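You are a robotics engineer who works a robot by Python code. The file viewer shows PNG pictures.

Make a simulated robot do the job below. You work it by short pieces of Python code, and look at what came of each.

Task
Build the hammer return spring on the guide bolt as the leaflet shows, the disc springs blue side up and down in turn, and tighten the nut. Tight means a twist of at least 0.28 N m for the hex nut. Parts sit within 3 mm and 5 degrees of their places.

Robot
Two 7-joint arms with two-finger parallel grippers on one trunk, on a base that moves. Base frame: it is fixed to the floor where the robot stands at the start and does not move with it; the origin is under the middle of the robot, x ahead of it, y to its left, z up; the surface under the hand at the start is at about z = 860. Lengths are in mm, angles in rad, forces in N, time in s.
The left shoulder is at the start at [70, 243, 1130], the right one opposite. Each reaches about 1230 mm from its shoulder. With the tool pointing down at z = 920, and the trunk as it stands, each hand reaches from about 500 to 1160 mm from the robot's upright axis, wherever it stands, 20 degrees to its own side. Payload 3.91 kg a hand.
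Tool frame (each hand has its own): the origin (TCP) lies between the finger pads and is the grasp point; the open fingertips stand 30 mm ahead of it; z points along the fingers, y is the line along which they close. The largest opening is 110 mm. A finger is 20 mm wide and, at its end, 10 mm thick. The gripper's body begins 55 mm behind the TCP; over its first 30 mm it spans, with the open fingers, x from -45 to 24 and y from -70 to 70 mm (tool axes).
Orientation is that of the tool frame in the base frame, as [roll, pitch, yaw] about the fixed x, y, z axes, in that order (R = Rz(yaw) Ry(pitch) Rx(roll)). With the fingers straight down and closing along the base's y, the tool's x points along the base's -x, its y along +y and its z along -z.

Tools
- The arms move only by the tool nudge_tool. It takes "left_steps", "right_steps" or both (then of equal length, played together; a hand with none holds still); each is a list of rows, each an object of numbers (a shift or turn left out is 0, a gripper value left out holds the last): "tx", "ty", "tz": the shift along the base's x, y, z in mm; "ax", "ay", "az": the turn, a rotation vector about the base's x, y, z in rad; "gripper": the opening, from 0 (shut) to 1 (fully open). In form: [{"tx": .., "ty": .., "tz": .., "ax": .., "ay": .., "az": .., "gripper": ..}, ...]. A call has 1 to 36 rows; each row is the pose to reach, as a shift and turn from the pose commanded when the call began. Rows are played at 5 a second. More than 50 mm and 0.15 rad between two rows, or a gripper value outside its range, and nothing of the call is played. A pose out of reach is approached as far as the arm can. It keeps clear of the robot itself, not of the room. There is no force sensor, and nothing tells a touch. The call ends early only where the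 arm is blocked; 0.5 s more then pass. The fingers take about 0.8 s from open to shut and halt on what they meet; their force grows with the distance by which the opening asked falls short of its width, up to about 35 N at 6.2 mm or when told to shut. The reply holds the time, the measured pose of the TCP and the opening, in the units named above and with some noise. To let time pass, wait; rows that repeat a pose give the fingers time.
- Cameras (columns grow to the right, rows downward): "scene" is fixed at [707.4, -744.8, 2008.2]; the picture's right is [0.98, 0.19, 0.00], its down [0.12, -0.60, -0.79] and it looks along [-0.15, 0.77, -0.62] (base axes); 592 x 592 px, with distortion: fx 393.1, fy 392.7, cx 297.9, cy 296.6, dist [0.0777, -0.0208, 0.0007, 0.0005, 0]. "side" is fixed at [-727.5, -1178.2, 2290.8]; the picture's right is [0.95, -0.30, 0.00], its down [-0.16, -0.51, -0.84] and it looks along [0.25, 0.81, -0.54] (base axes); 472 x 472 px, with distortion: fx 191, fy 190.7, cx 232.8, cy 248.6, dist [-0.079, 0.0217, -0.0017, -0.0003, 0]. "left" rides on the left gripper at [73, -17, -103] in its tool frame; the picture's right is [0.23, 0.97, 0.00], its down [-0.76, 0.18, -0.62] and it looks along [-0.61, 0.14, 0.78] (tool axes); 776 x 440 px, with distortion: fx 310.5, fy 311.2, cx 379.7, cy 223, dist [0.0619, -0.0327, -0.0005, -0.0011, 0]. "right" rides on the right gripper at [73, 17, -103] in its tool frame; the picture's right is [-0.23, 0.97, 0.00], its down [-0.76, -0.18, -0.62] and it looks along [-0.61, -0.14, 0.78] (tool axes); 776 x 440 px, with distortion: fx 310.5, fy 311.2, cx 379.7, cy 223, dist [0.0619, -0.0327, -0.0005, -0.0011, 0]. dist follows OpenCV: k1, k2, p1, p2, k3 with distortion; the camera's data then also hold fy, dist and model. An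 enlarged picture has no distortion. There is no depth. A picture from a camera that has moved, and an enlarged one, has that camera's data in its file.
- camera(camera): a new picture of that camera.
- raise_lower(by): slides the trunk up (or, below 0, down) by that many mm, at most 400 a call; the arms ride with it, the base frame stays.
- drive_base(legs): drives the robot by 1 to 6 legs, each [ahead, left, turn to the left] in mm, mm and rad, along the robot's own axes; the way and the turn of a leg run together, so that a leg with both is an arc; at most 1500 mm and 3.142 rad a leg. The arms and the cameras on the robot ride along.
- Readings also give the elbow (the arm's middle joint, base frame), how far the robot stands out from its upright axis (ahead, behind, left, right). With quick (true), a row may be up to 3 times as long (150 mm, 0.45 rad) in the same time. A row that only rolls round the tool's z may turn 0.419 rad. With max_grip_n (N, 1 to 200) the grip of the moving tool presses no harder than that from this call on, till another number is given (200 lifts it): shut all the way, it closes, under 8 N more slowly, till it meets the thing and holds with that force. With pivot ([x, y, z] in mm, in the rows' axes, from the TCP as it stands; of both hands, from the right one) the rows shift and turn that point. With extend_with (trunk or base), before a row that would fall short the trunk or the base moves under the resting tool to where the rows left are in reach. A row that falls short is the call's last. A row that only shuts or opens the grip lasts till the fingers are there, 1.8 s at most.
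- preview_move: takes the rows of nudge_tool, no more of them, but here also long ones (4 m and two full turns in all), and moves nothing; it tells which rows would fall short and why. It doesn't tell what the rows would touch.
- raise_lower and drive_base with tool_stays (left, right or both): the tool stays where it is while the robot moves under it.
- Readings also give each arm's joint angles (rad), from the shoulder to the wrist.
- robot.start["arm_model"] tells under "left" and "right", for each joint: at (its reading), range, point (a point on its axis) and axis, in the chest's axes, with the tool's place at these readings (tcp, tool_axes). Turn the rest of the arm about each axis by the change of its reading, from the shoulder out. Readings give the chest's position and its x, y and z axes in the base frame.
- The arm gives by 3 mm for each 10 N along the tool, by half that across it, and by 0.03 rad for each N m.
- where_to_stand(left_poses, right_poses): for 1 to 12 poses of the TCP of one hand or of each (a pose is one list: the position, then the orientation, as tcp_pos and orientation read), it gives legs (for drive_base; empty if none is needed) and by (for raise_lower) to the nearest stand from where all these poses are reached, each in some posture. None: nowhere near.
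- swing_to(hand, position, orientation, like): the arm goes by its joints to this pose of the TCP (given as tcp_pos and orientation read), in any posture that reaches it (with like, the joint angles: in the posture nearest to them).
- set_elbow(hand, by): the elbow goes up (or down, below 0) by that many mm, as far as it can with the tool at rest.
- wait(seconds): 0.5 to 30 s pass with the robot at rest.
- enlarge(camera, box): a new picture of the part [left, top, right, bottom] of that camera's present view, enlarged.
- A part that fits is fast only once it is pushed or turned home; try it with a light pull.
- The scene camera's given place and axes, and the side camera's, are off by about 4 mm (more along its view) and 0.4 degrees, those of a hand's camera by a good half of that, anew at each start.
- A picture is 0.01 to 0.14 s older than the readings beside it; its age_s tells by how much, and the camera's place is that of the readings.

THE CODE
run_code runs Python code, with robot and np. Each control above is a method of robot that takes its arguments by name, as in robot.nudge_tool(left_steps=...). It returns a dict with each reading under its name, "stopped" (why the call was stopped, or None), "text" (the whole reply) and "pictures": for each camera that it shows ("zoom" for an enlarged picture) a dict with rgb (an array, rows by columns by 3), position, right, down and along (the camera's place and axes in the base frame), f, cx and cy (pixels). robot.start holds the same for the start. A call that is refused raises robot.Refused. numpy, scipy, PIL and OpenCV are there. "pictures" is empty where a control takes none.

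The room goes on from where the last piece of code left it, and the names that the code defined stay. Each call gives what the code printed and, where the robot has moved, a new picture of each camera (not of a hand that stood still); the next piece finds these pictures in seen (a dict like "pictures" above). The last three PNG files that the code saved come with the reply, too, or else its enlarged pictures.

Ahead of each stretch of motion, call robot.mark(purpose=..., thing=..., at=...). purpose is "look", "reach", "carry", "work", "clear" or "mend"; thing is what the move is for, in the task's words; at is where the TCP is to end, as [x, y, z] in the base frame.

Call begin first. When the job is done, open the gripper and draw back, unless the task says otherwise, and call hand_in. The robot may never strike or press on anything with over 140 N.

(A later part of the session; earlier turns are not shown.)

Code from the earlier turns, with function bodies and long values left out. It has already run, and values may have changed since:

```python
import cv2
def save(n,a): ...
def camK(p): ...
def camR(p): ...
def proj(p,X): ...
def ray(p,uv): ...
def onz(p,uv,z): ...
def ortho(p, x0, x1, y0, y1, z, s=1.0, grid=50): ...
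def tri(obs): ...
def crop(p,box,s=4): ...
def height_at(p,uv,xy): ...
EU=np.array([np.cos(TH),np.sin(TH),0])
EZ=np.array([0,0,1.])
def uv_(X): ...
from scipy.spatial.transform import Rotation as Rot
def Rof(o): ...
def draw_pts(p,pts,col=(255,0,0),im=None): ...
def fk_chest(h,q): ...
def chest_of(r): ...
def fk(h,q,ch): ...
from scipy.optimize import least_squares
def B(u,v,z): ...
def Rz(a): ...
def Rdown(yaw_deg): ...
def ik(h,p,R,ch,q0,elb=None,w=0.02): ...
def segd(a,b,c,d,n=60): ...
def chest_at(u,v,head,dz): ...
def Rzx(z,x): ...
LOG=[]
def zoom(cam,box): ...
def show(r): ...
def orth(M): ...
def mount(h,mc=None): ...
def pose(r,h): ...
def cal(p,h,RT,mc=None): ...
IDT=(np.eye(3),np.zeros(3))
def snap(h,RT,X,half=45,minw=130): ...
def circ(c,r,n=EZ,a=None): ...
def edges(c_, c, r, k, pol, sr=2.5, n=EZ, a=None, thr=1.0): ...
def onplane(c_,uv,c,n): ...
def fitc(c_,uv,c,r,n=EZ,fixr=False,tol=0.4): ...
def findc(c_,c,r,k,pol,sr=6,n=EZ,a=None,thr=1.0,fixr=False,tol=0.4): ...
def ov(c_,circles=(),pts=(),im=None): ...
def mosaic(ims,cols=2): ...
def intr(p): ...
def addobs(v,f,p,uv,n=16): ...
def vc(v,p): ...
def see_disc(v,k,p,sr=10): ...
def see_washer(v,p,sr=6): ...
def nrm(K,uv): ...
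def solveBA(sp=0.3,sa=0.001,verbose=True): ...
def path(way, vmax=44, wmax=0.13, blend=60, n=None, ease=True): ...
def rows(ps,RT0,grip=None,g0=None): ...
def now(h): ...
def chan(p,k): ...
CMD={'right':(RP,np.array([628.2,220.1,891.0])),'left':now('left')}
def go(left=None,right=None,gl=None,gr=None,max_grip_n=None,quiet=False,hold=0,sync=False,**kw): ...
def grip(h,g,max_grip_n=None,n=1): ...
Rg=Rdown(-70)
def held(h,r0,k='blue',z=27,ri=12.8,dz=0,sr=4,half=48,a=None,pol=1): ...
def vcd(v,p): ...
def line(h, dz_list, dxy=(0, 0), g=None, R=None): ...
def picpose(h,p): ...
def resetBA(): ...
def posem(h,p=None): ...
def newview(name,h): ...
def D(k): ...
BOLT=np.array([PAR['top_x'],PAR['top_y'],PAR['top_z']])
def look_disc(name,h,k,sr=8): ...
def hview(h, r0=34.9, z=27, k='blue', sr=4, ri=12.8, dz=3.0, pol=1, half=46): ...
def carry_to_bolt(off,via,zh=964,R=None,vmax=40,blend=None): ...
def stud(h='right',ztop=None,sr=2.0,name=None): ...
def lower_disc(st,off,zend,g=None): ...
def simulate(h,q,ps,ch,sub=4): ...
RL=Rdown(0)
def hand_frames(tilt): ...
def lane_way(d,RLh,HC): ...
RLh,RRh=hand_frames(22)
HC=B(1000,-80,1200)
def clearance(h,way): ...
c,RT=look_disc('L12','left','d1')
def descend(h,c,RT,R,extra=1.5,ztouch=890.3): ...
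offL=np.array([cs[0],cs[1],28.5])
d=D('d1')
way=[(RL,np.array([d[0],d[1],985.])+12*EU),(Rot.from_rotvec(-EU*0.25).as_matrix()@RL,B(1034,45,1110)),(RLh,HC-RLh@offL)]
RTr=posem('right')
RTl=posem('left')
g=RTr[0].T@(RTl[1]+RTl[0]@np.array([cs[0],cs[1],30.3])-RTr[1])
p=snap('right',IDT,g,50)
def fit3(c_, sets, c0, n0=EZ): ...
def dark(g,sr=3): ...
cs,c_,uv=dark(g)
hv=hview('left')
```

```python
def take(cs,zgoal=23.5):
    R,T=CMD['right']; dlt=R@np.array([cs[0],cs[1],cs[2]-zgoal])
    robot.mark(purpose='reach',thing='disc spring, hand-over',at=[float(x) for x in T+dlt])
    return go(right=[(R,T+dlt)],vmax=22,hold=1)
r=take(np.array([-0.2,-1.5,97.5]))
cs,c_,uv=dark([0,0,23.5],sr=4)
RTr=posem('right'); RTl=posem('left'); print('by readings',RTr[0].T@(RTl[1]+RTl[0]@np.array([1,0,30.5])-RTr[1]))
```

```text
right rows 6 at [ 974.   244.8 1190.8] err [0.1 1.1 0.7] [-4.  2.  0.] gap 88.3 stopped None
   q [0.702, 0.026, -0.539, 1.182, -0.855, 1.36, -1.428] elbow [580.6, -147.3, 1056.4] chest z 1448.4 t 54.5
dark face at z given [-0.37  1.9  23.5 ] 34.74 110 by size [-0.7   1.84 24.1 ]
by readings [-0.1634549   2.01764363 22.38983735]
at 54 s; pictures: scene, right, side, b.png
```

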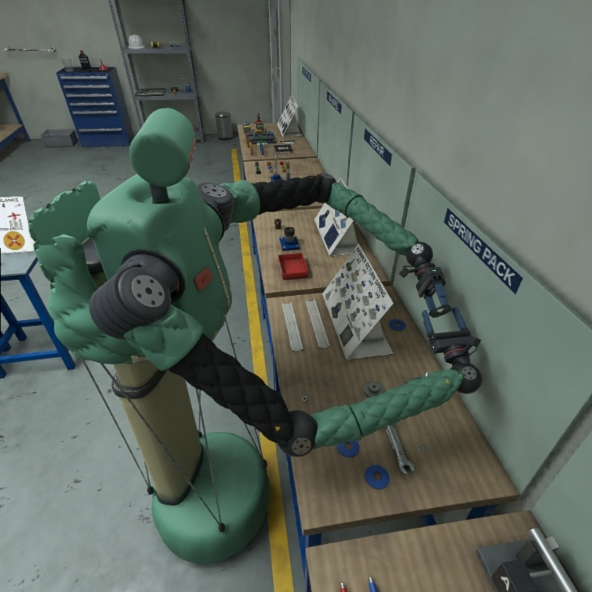

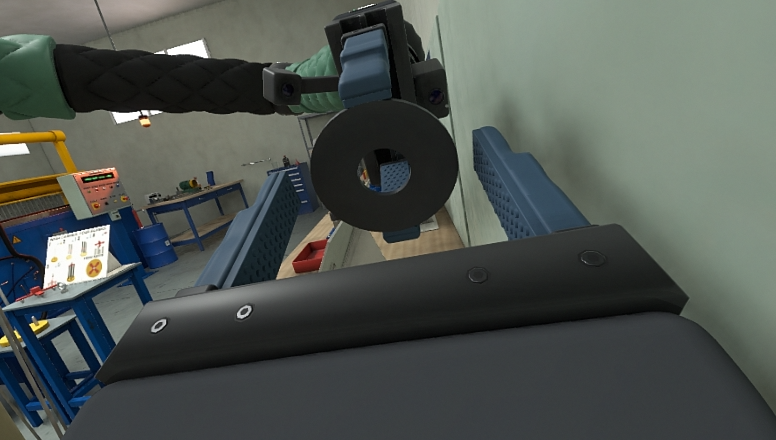

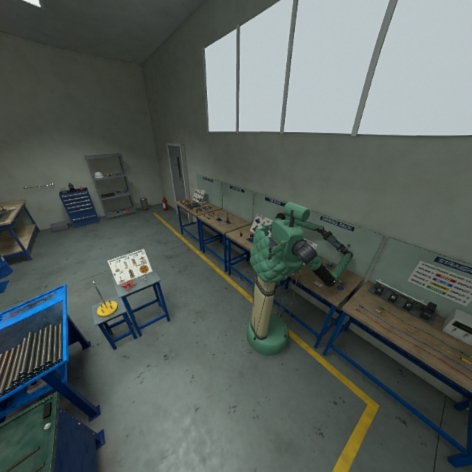

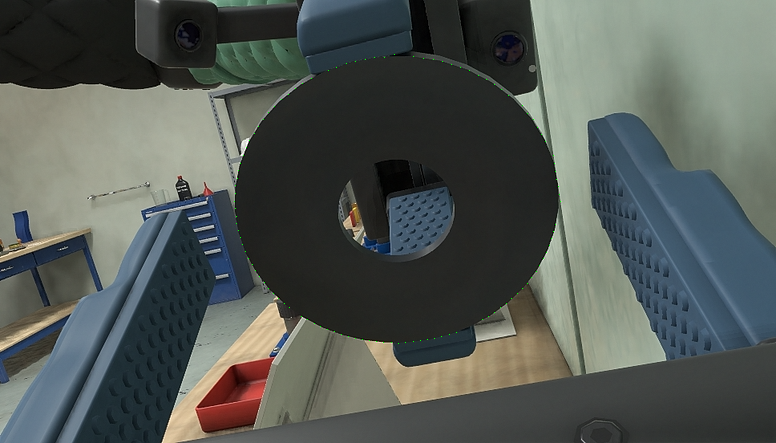

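```python
def close_on(cs,k=0.7):
    R,T=CMD['right']; dlt=R@np.array([cs[0],cs[1],0])*k; ps=[(R,T+dlt)]*2
    r=robot.nudge_tool(right_steps=rows(ps,CMD['right'],[0.72,0.68])); LOG.append(r); CMD['right']=ps[-1]
    return grip('right',0.0)
r=close_on([-0.5,1.9])
cs,c_,uv=dark([0,0,23.5],sr=4); print(fit3(c_,[(uv,34.8,0)],cs)); print(r['left_finger_gap'])
if 66<r['right_finger_gap']<71.5:
    robot.mark(purpose='clear',thing='disc spring, hand-over',at=[float(x) for x in CMD['left'][1]])
    r=grip('left',0.8); print(r['right_finger_gap'])
    cs,c_,uv=dark([0,0,23.5],sr=4); print(fit3(c_,[(uv,34.8,0)],cs))
```

```text
right grip at [ 975.7  244.2 1189.8] err [ 0.6 -0.1  0. ] [-3.  5. -0.] gap 67.3 stopped None t 56.3
dark face at z given [ 0.5   0.06 23.5 ] 34.6 93 by size [-0.12 -0.08 24.61]
(array([ 0.05518889, -0.03910277, 24.31865221]), array([-0.09423077, -0.09111758]), np.float64(0.06637374573412837))
67.2
left grip at [ 959.2  291.6 1210.2] err [ 0.4 -0.4 -0.4] [-0. -2. -0.] gap 87.7 stopped None t 57.1
67.3
dark face at z given [ 0.5   0.05 23.5 ] 34.6 90 by size [-0.12 -0.1  24.61]
(array([ 0.04460155, -0.04772569, 24.35818747]), array([-0.14326308, -0.06855701]), np.float64(0.06095675841509487))
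at 57 s; pictures: scene, right, left, side, b.png
```

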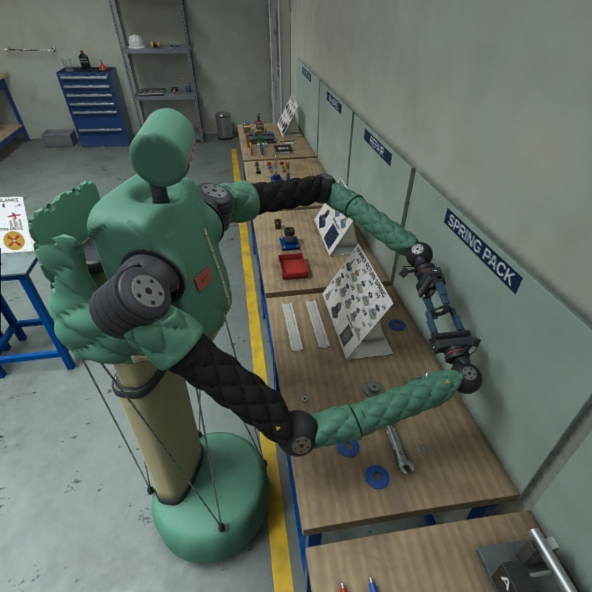

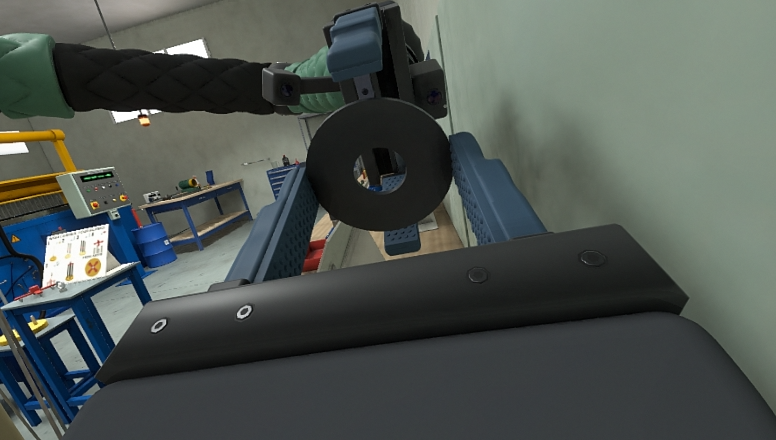

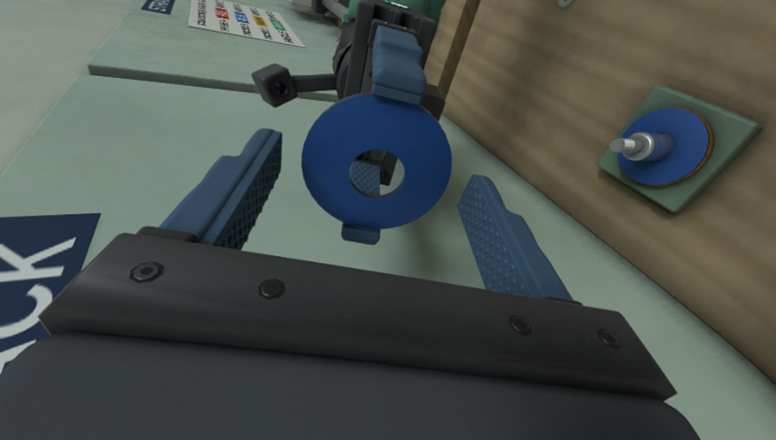

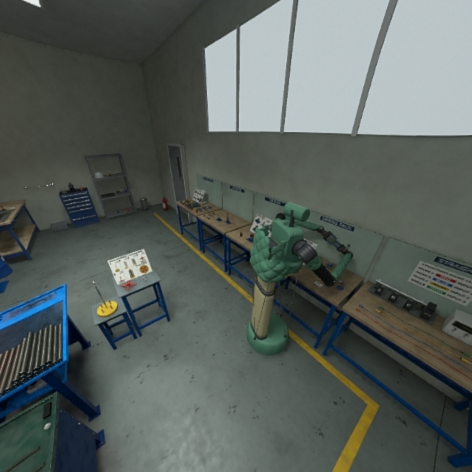

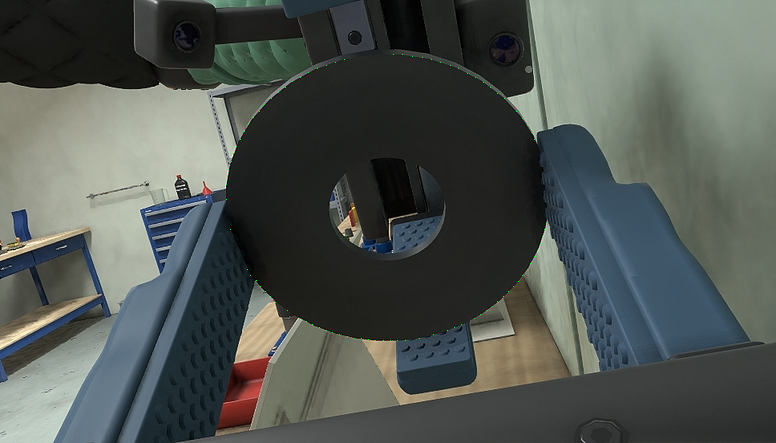

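```python
HP=np.array([[0,y,z] for y in(-55,55) for z in(25,-10,-45)]+[[x,y,-75] for x in(-20,0) for y in(-50,0,50)]+[[0,0,-110],[0,0,-150],[0,0,-190],[45,0,-115],[82,0,-115],[0,0,25]],float)
HR=np.array([14]*6+[28]*6+[45,40,45,15,30,36],float)
def handgap(wl,wr,**kw):
    n=max(len(path([CMD['left']]+wl,**kw)),len(path([CMD['right']]+wr,**kw)))
    pl=path([CMD['left']]+wl,n=n,**kw); pr=path([CMD['right']]+wr,n=n,**kw); out=[]
    for (Ra,Ta),(Rb,Tb) in zip(pl,pr):
        A=Ta+HP@Ra.T; Bq=Tb+HP@Rb.T; out.append(round((np.linalg.norm(A[:,None]-Bq[None],axis=2)-HR[:,None]-HR[None]).min()))
    print('hand gap',out)
def after_handover(knext,off):
    Rl,Tl=CMD['left']; Rr,Tr=CMD['right']; t=BOLT-Rg@np.array([off[0],off[1],0.])
    wl=[(Rl,Tl-45*Rl[:,2]),(RL,B(1036,uv_(D(knext))[1],1185))] if knext else None
    wr=[(Rr,Tr-22*Rr[:,2]),(Rg,np.array([t[0],t[1],1035.])),(Rg,np.array([t[0],t[1],966.]))]
    return wl,wr
wl,wr=after_handover('d2',[0.1,0]); kw=dict(blend=20,vmax=40,wmax=0.135)
handgap(wl,wr,**kw); d=D('d2'); clearance('left',wl+[(RL,np.array([d[0],d[1],890]))])
robot.mark(purpose='carry',thing='disc spring, blue side down',at=[float(BOLT[0]),float(BOLT[1]),923])
r=go(left=wl,right=wr,hold=1,**kw)
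cs,c_,uv=dark([0,0,24.3],sr=2); save('a.png',ov(c_,[],[uv])); st=stud()
clearance('left',[(RL,np.array([d[0],d[1],890]))])
```

```text
hand gap [-52, -22, 8, 30, 48, 67, 86, 105, 125, 145, 151, 149, 148, 147, 148, 151, 165, 184, 191]
foretold: least forearm-axis to leaflet 58 end q [ 1.39  0.98 -2.02  1.54  1.46 -0.96  0.96] elbow [ 533.  765. 1372.] err 0.0
left rows 19 at [ 897.   567.6 1185.4] err [ 1.1 -0.   0.4] [2. 1. 3.] gap 87.7 stopped None
   q [1.737, 1.148, -1.906, 1.772, 1.59, -1.374, 0.962] elbow [461.5, 810.4, 1481.4] chest z 1448.8 t 61.6
right rows 19 at [976.5 232.9 966.3] err [-0.2  0.7  0.3] [ 4. -5. -3.] gap 67.3 stopped None
   q [1.122, 0.14, -1.424, 1.229, -2.023, 1.482, -1.192] elbow [697.5, -192.4, 1217.1] chest z 1448.8 t 61.6
dark face at z given [ 0.04 -0.04 24.3 ] 34.8 79 by size [-0.17 -0.09 24.68]
stud in tool: readings [-1.14 -0.28  8.84] picture [-0.66 -0.03  8.84] 4.91 95
foretold: least forearm-axis to leaflet 58 end q [ 1.39  0.99 -2.02  1.55  1.45 -0.96  0.97] elbow [ 527.  770. 1373.] err 0.0
at 62 s; pictures: scene, right, left, side, a.png, b.png
```

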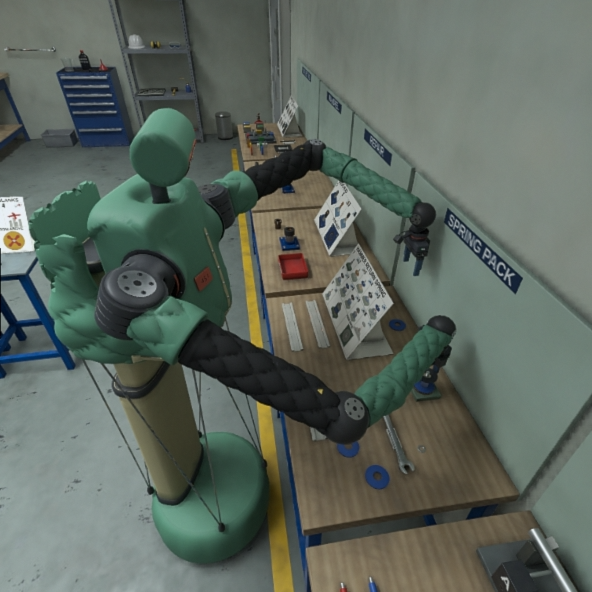

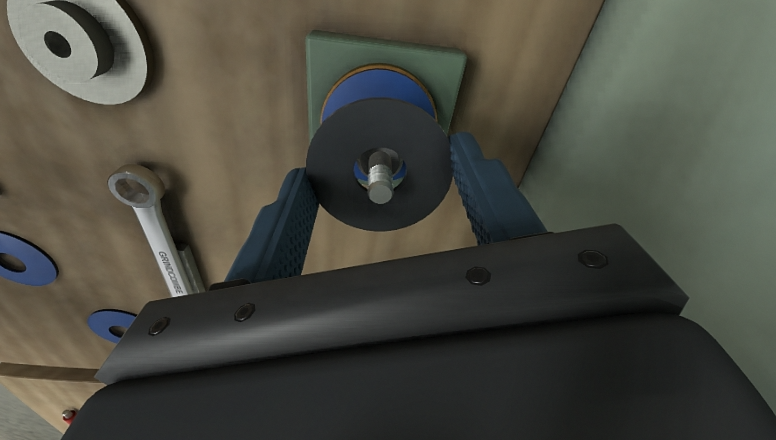

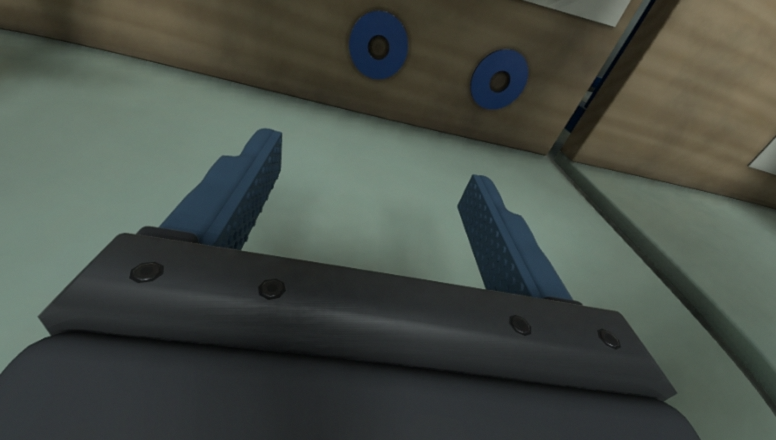

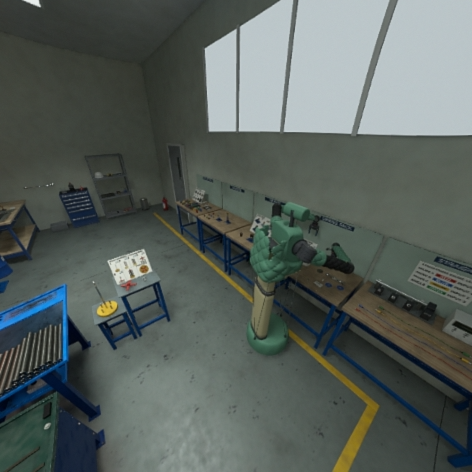

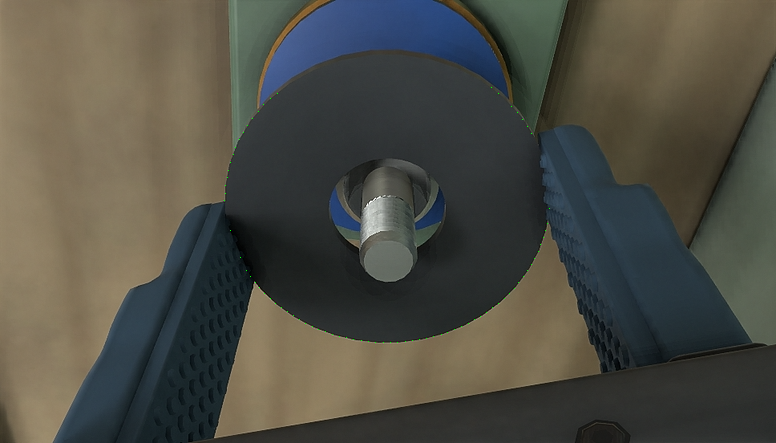

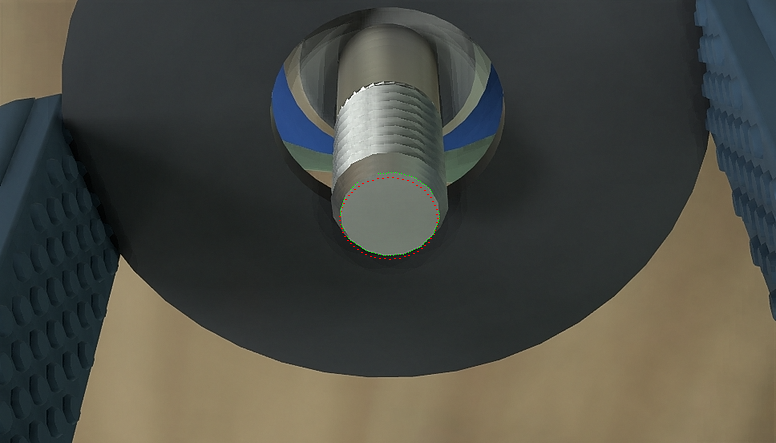

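```python
r=lower_disc(st,[0.0,-0.05],922.0)
cs,c_,uv=dark([0,0,24.3],sr=2); print(posem('right')[1])
```

```text
shift [ 0.44 -0.5  -0.  ] dz -44.5
right at [977.7 231.7 922.2] err [ 0.5 -0.   0.7] [ 1.  2. -6.] gap 67.3 stopped None t 63.3
dark face at z given [ 0.13  1.03 24.3 ] 35.68 61 by size [ 1.72  1.37 21.46]
[976.94819431 232.07317611 922.26940002]
at 63 s; pictures: scene, right, side, b.png
```

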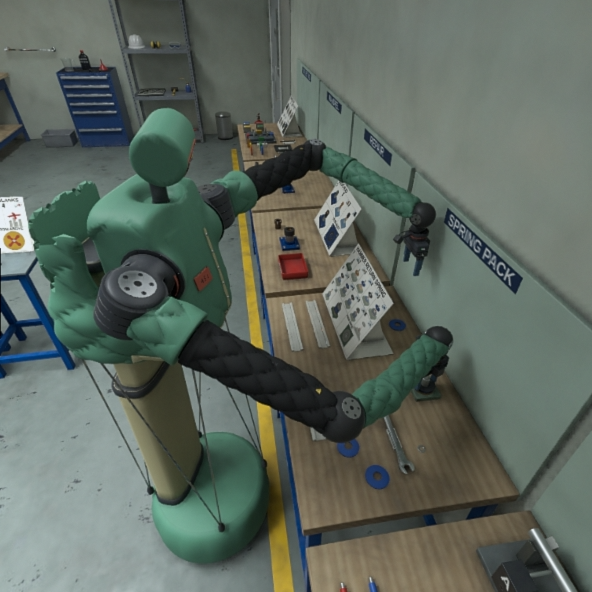

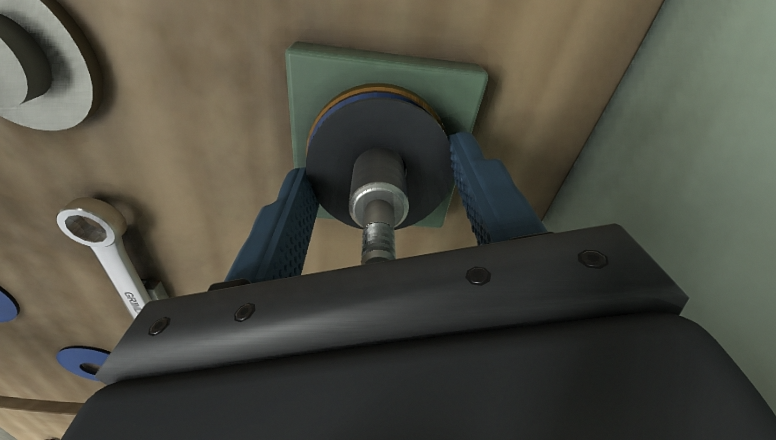

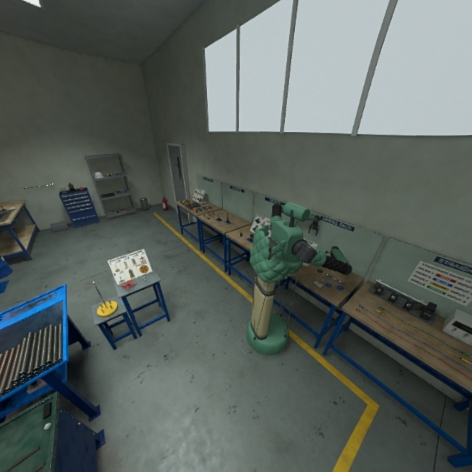

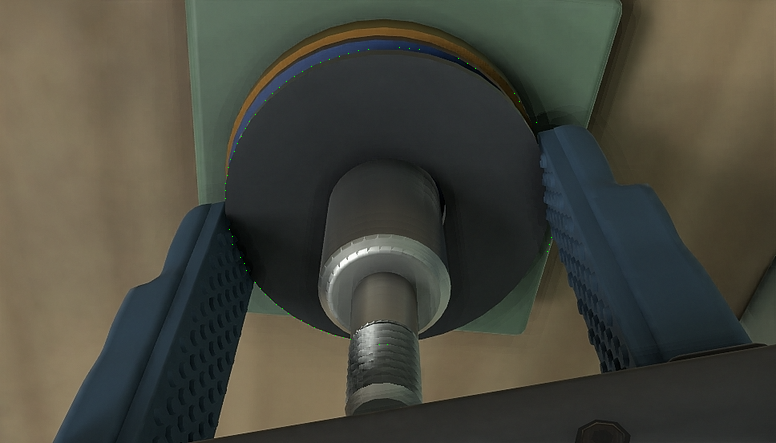

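```python
def release_and_hover(k,zh=922,R=None,g=0.8,xy=None):
    R0,T=CMD['right']; R=Rg if R is None else R; d=D(k) if xy is None else xy
    robot.mark(purpose='clear',thing='disc spring',at=[float(T[0]),float(T[1]),1010])
    grip('right',0.8)
    robot.mark(purpose='reach',thing='disc spring' if xy is None else k,at=[float(d[0]),float(d[1]),890])
    return go(right=[(R0,[T[0],T[1],1020]),(R,[d[0],d[1],985]),(R,[d[0],d[1],zh])],blend=[28,45],vmax=42,hold=1,gr=g)
r=release_and_hover('d5')
c,RT=look_disc('R13','right','d5')
save('b.png',zoom('scene',[375,335,475,435])['rgb'])
```

```text
right grip at [979.3 233.4 919.6] err [ 2.1  1.7 -1.9] [ 1.  3. -6.] gap 88.1 stopped None t 64.1
right rows 15 at [ 824.3 -119.1  921.5] err [-1.3 -1.9 -0.5] [ 3.  0. -4.] gap 88.1 stopped None
   q [0.962, 0.815, -1.428, 1.833, -2.059, 1.379, -1.23] elbow [533.8, -523.8, 1227.4] chest z 1447.6 t 67.6
R13 d5 at [ 825.1 -117.8  862.8] 34.77 120 [ 825.1 -117.8  865.8] 12.78 120 vs model [-0.5 -0.6  0. ] in tool [1.000e-02 1.110e+00 5.906e+01]
at 68 s; pictures: scene, right, side, a.png, b.png
```

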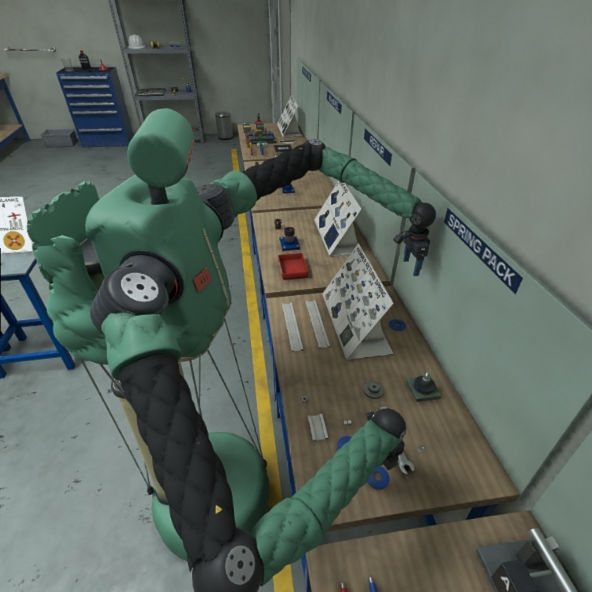

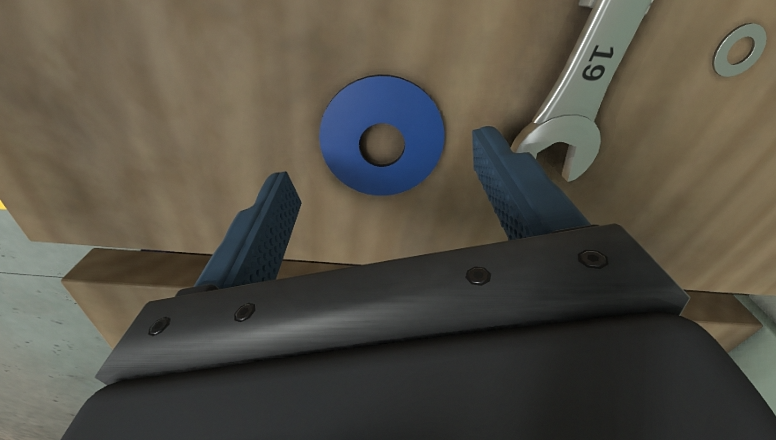

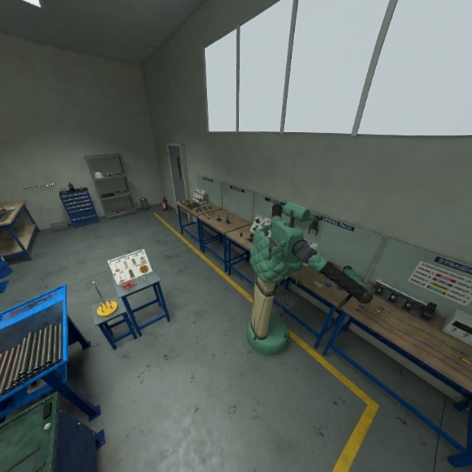

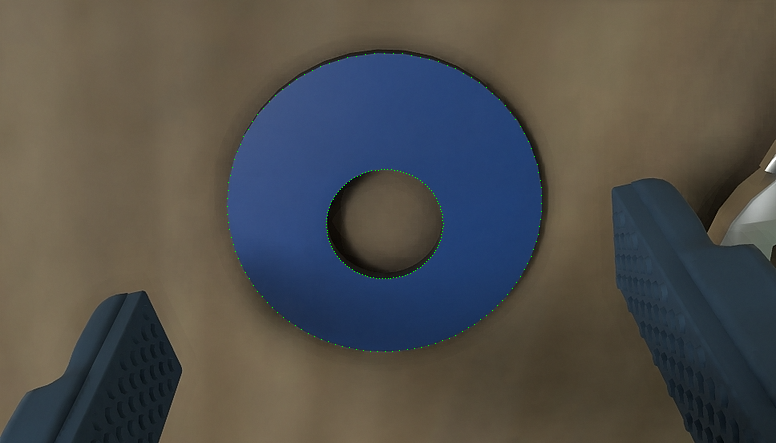

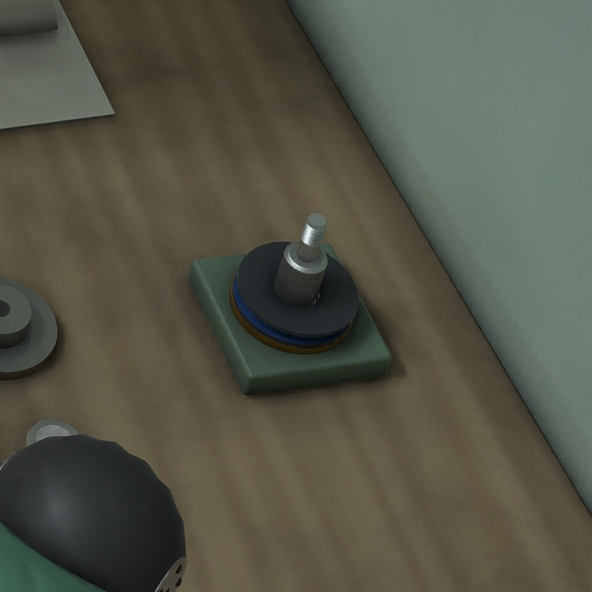

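```python
f=cal(seen['right'],'right',RT)
for z in(868,880): print(z,[(RT[0].T@(x-RT[1])).round(1) for x in onz(f,[[512,148],[530,125]],z)])
r=descend('right',c,RT,Rg,extra=1.5)
cs=hview('right')[0]; print(posem('right')[1])
```

```text
868 [array([-17. ,  70.3,  53.9]), array([-6. , 78.9, 53.9])]
880 [array([-10.2,  66.3,  41.9]), array([-0.1, 74.2, 41.9])]
right at [ 826.9 -115.   890.7] err [1.8 2.8 1.9] [ 0. -0.  7.] gap 88.1 stopped None t 68.8
right in tool: at z given [-1.12 -2.28 27.  ] r 34.64 120 | by size [-1.67 -2.42 27.99] | hole [-1.11 -2.27 24.  ] 12.74 120
[ 826.34810883 -114.32715665  890.15476721]
at 69 s; pictures: scene, right, side, a.png
```

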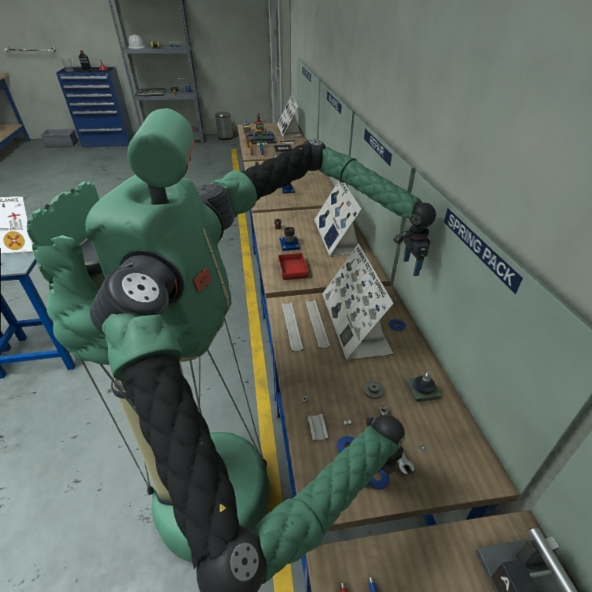

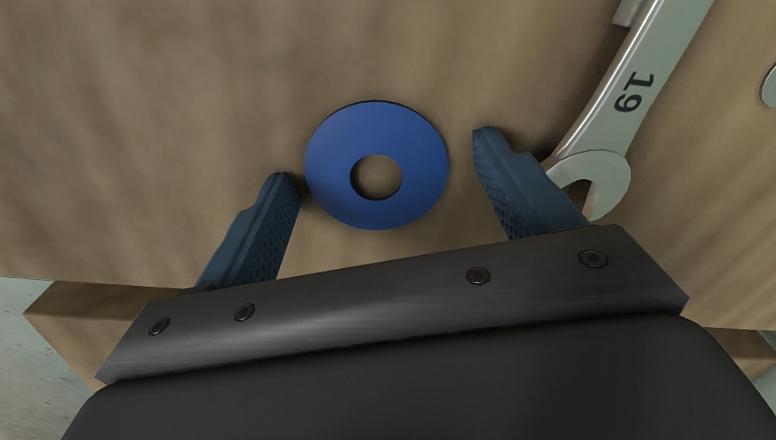

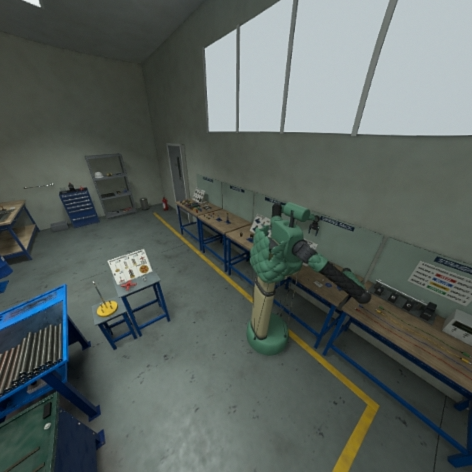

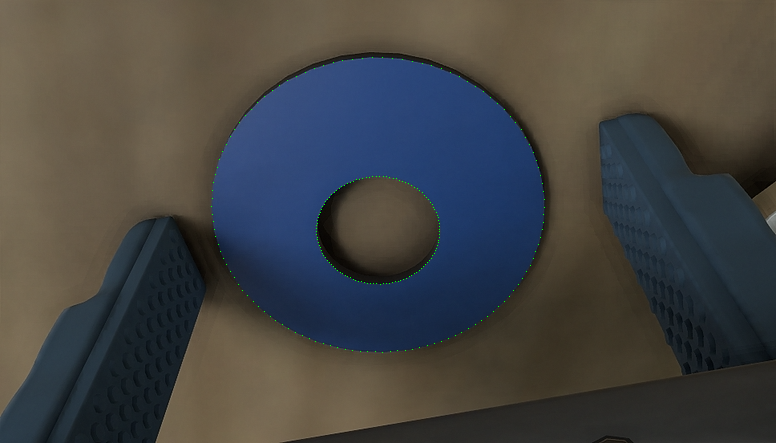

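```python
r=grip('right',0.0); cs=hview('right')[0]
off=[cs[0]+0.3,cs[1]]
robot.mark(purpose='carry',thing='disc spring, blue side up',at=[float(BOLT[0]),float(BOLT[1]),929])
T=CMD['right'][1]; CMD['right']=(CMD['right'][0],T+[1.0,1.5,0.5])
if r['right_finger_gap']>66:
    r=carry_to_bolt(off,[(Rg,[T[0],T[1],960]),(Rg,[BOLT[0]-40,BOLT[1]-90,1018])],blend=[40,45,18],zh=965)
    cs=hview('right')[0]; st=stud()
```

```text
right grip at [ 826.7 -115.5  890.5] err [1.6 2.3 1.7] [ 0. -0.  5.] gap 67.9 stopped None t 70.0
right in tool: at z given [-0.72  0.09 27.  ] r 34.69 107 | by size [-1.160e+00 -1.000e-02  2.779e+01] | hole [-0.72  0.09 24.  ] 12.76 120
right rows 15 at [974.9 235.5 963.3] err [-1.2  2.5 -1.7] [-3. -4.  5.] gap 67.9 stopped None
   q [1.124, 0.138, -1.431, 1.227, -2.021, 1.48, -1.197] elbow [694.7, -190.5, 1220.9] chest z 1447.6 t 73.7
right in tool: at z given [-0.7  0.1 27. ] r 34.66 106 | by size [-1.220e+00 -1.000e-02  2.792e+01] | hole [-0.72  0.07 24.  ] 12.77 101
stud in tool: readings [-4.18 -0.99  6.16] picture [-3.33 -0.39  6.16] 4.92 80
at 74 s; pictures: scene, right, side, a.png, b.png
```

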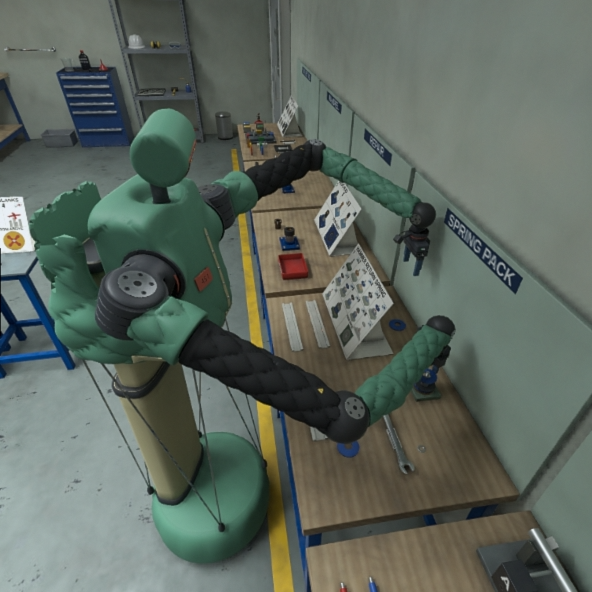

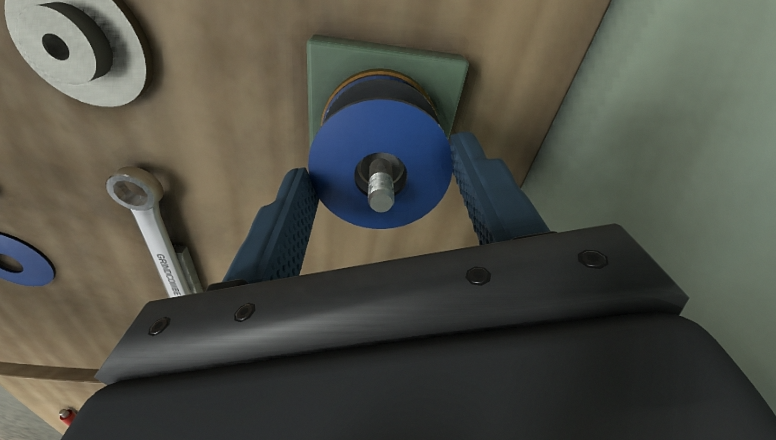

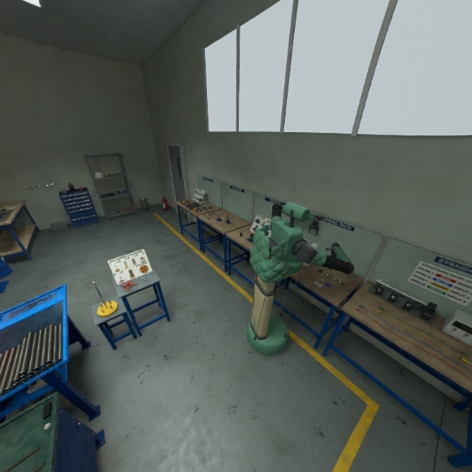

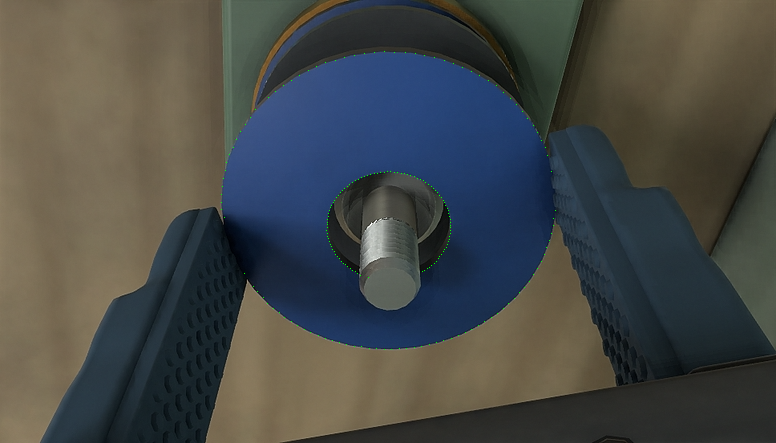

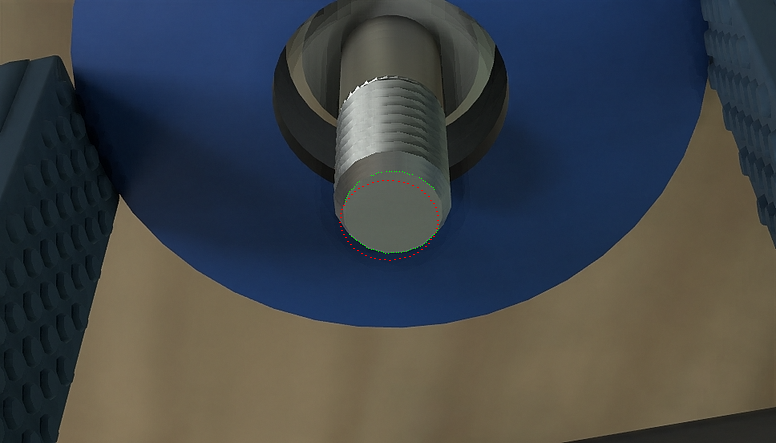

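```python
r=lower_disc(st,[-0.7,0.05],928.8)
cs=hview('right')[0]; print(posem('right')[1])
```

```text
shift [ 1.37 -2.29  0.01] dz -35.0
right at [976.5 231.4 941.4] err [-1.   0.7 11.4] [-4.  6. -2.] gap 67.1 stopped None t 75.6
right in tool: at z given [ 4.27 -0.47 27.  ] r 35.3 22 | by size [ 5.05 -0.27 25.48] | hole [ 4.42  0.12 24.  ] 13.9 10
[976.57345866 232.74398894 940.92785416]
at 76 s; pictures: scene, right, side, a.png
```

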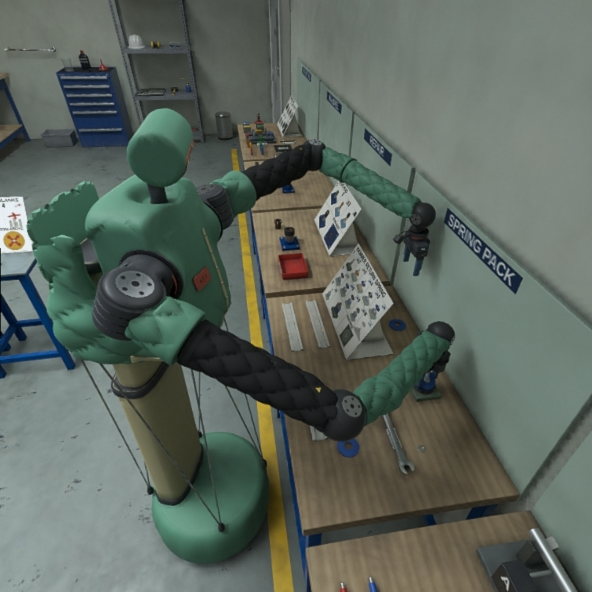

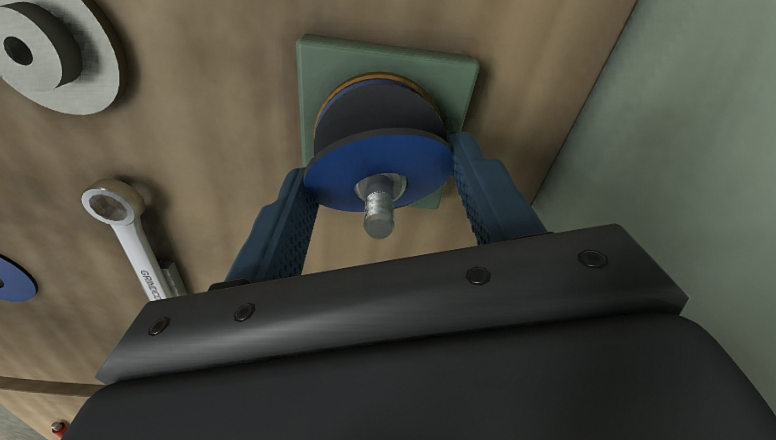

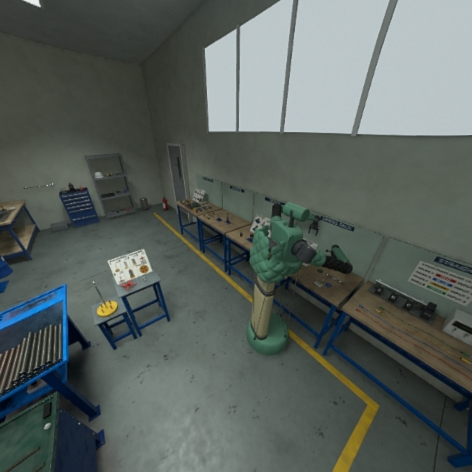

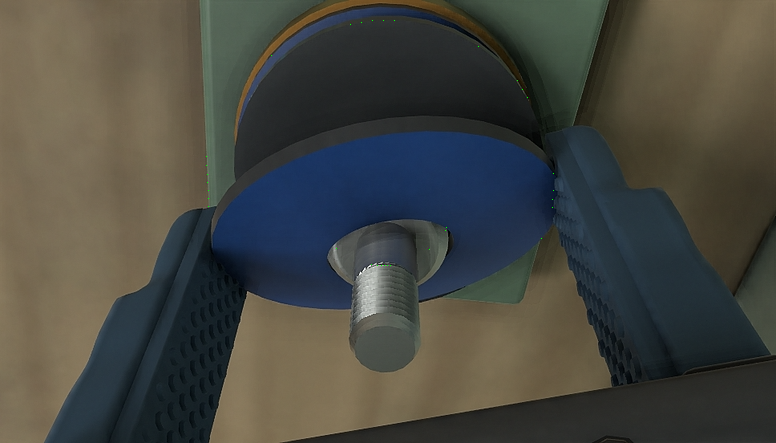

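```python
p=snap('right',IDT,[0,0,20],42); c_=cal(p,'right',IDT); pt=p
a=p['rgb'].astype(float); m=((a[...,2]-a[...,0])>35)&(a[...,2]>1.45*a[...,1])
n_,lab,stats,_=cv2.connectedComponentsWithStats(m.astype(np.uint8)); k=1+np.argmax(stats[1:,4])
cont=max(cv2.findContours((lab==k).astype(np.uint8),cv2.RETR_EXTERNAL,cv2.CHAIN_APPROX_NONE)[0],key=len)[:,0].astype(float)
hull=cv2.convexHull(cont.astype(np.float32))[:,0].astype(float)
def f(x):
    n=np.array([x[3],x[4],1.]); n/=np.linalg.norm(n); return np.linalg.norm(onplane(c_,hull,x[:3],n)-x[:3],axis=1)-34.7
s=least_squares(f,[0,0,20,0.5,0],loss='cauchy',f_scale=0.15); n=np.array([s.x[3],s.x[4],1.]); n/=np.linalg.norm(n); cd=s.x[:3]
print('blue rim centre',cd.round(2),'tilt',np.degrees(np.arctan(s.x[3:])).round(1),np.abs(s.fun).mean().round(2))
st=stud(); sx,sy,sz=st[0]
save('a.png',ov(c_,[(cd,34.7,n),(cd-3*n,12.8,n),([sx,sy,sz+32.3],10.4),([sx,sy,sz+34.3],12.4)]))
save('c.png',mosaic([zoom('scene',[385,340,465,420])['rgb'],zoom('side',[280,220,360,300])['rgb']]))
```

```text
blue rim centre [-0.82 -0.13 20.55] tilt [32.1 -2. ] 0.13
stud in tool: readings [ -0.38  -0.33 -16.76] picture [  1.    -0.36 -16.76] 4.88 95
at 76 s; pictures: b.png, a.png, c.png
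```

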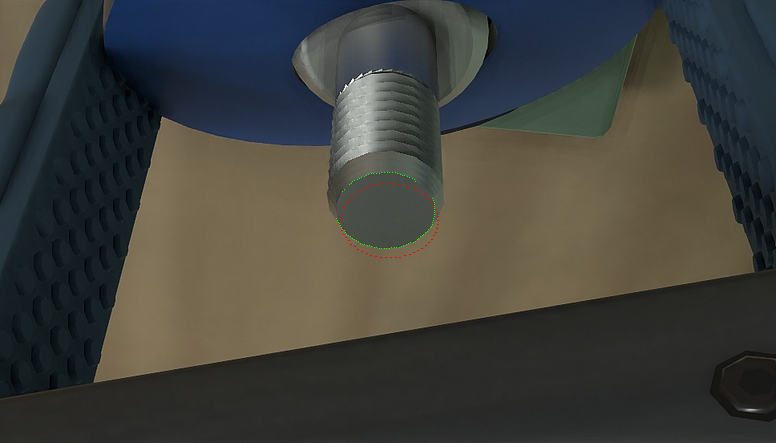

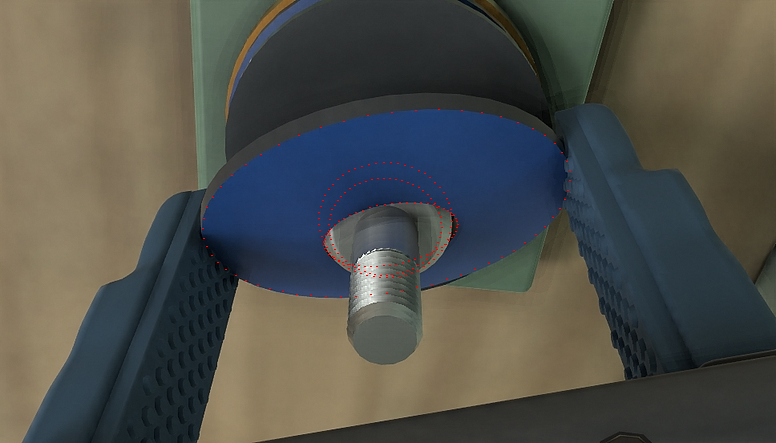

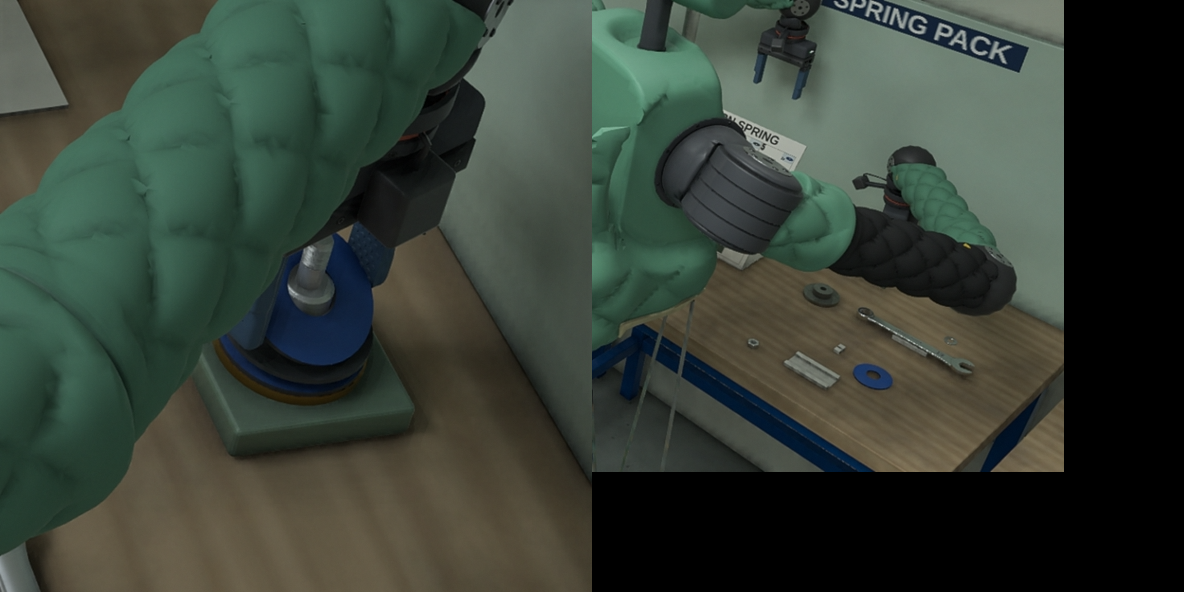

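```python
def tilted(c0=(0,0,20),t0=0.5):
    p=snap('right',IDT,[0,0,20],42); c_=cal(p,'right',IDT)
    a=p['rgb'].astype(float); m=((a[...,2]-a[...,0])>28)&(a[...,2]>1.42*a[...,1])
    m=cv2.morphologyEx(m.astype(np.uint8),cv2.MORPH_OPEN,np.ones((3,3),np.uint8))
    n_,lab,stats,_=cv2.connectedComponentsWithStats(m); k=1+np.argmax(stats[1:,4])
    cont=max(cv2.findContours((lab==k).astype(np.uint8),cv2.RETR_EXTERNAL,cv2.CHAIN_APPROX_NONE)[0],key=len)
    hull=cv2.convexHull(cont)[:,0].astype(float)
    def f(x):
        n=np.array([x[3],x[4],1.]); n/=np.linalg.norm(n); return np.linalg.norm(onplane(c_,hull,x[:3],n)-x[:3],axis=1)-34.65
    s=least_squares(f,[*c0,t0,0],loss='cauchy',f_scale=0.15); n=np.array([s.x[3],s.x[4],1.]); n/=np.linalg.norm(n); cd=s.x[:3]
    print('blue rim centre',cd.round(2),'tilt',np.degrees(np.arctan(s.x[3:])).round(1),np.abs(s.fun).mean().round(2))
    save('a.png',ov(c_,[(cd,34.7,n),(cd-3*n,12.8,n)])); return cd,n
R,T=CMD['right']; sh=R@np.array([1.8,3.8,0])
robot.mark(purpose='mend',thing='tipped disc spring',at=[float(T[0]+sh[0]),float(T[1]+sh[1]),957])
ps=[(R,T+[0,0,8]),(R,T+[0,0,17]),(R,T+[0,0,24]),(R,T+0.6*sh+[0,0,27]),(R,T+sh+[0,0,27]),(R,T+sh+[0,0,27])]
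r=robot.nudge_tool(right_steps=rows(ps,CMD['right'])); LOG.append(r); CMD['right']=ps[-1]; print(r['right_tcp_pos'],r['right_finger_gap'],r['stopped'])
cd,n=tilted(); st=stud()
```

```text
[979.4, 233.2, 958.4] 67.0 None
blue rim centre [-0.68 -0.05 20.4 ] tilt [32.1 -2. ] 0.08
stud in tool: readings [ 0.25 -3.35  0.27] picture [ 1.16 -3.67  0.27] 5.79 61
at 77 s; pictures: scene, right, side, a.png, b.png
```

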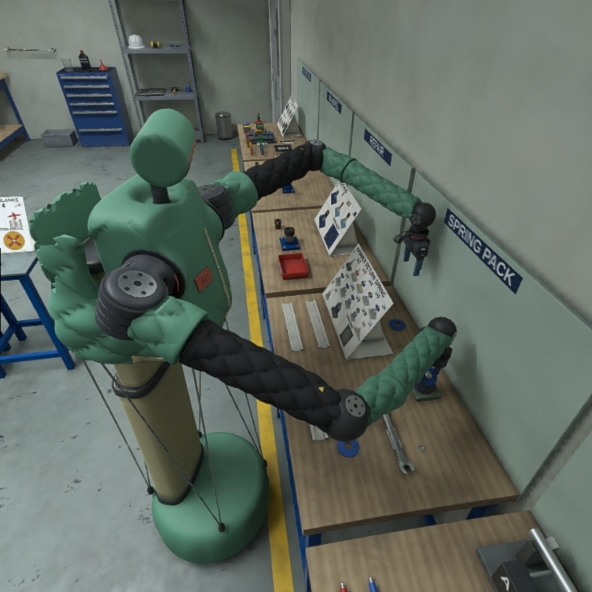

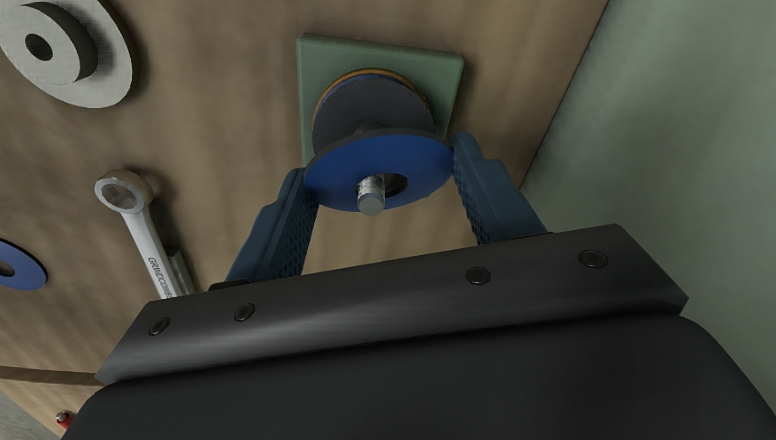

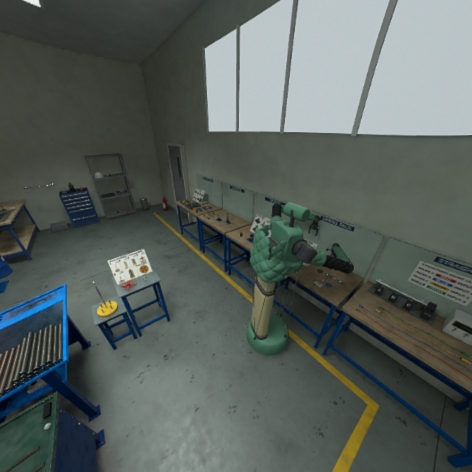

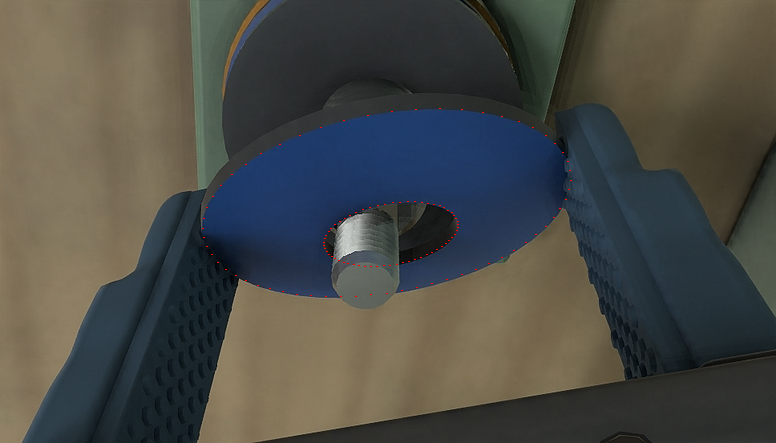

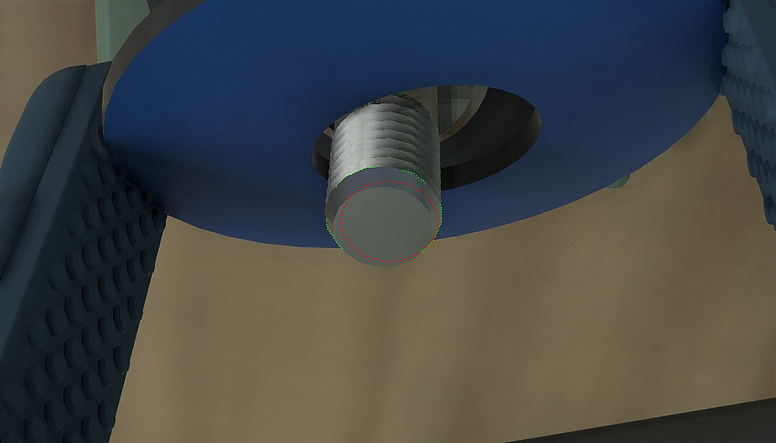

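```python
R,T=CMD['right']; sh=R@np.array([0.9,1.4,0])
robot.mark(purpose='mend',thing='tipped disc spring',at=[float(T[0]+sh[0]),float(T[1]+sh[1]),946])
r=line('right',[-2,-6,-10,-13.5,-16,-17],dxy=sh[:2])
cd,n=tilted(t0=0.1); st=stud(sr=1.2)
```

```text
right at [981.4 234.3 949.3] err [ 1.7 -1.8  9.3] [-13.  -3.  -2.] gap 67.2 stopped None t 78.8
blue rim centre [-0.78 -0.04 19.82] tilt [29.5 -2. ] 0.09
stud in tool: readings [ 0.91 -5.12 -8.6 ] picture [ 1.14 -5.27 -8.6 ] 4.88 86
at 79 s; pictures: scene, right, side, a.png, b.png
```

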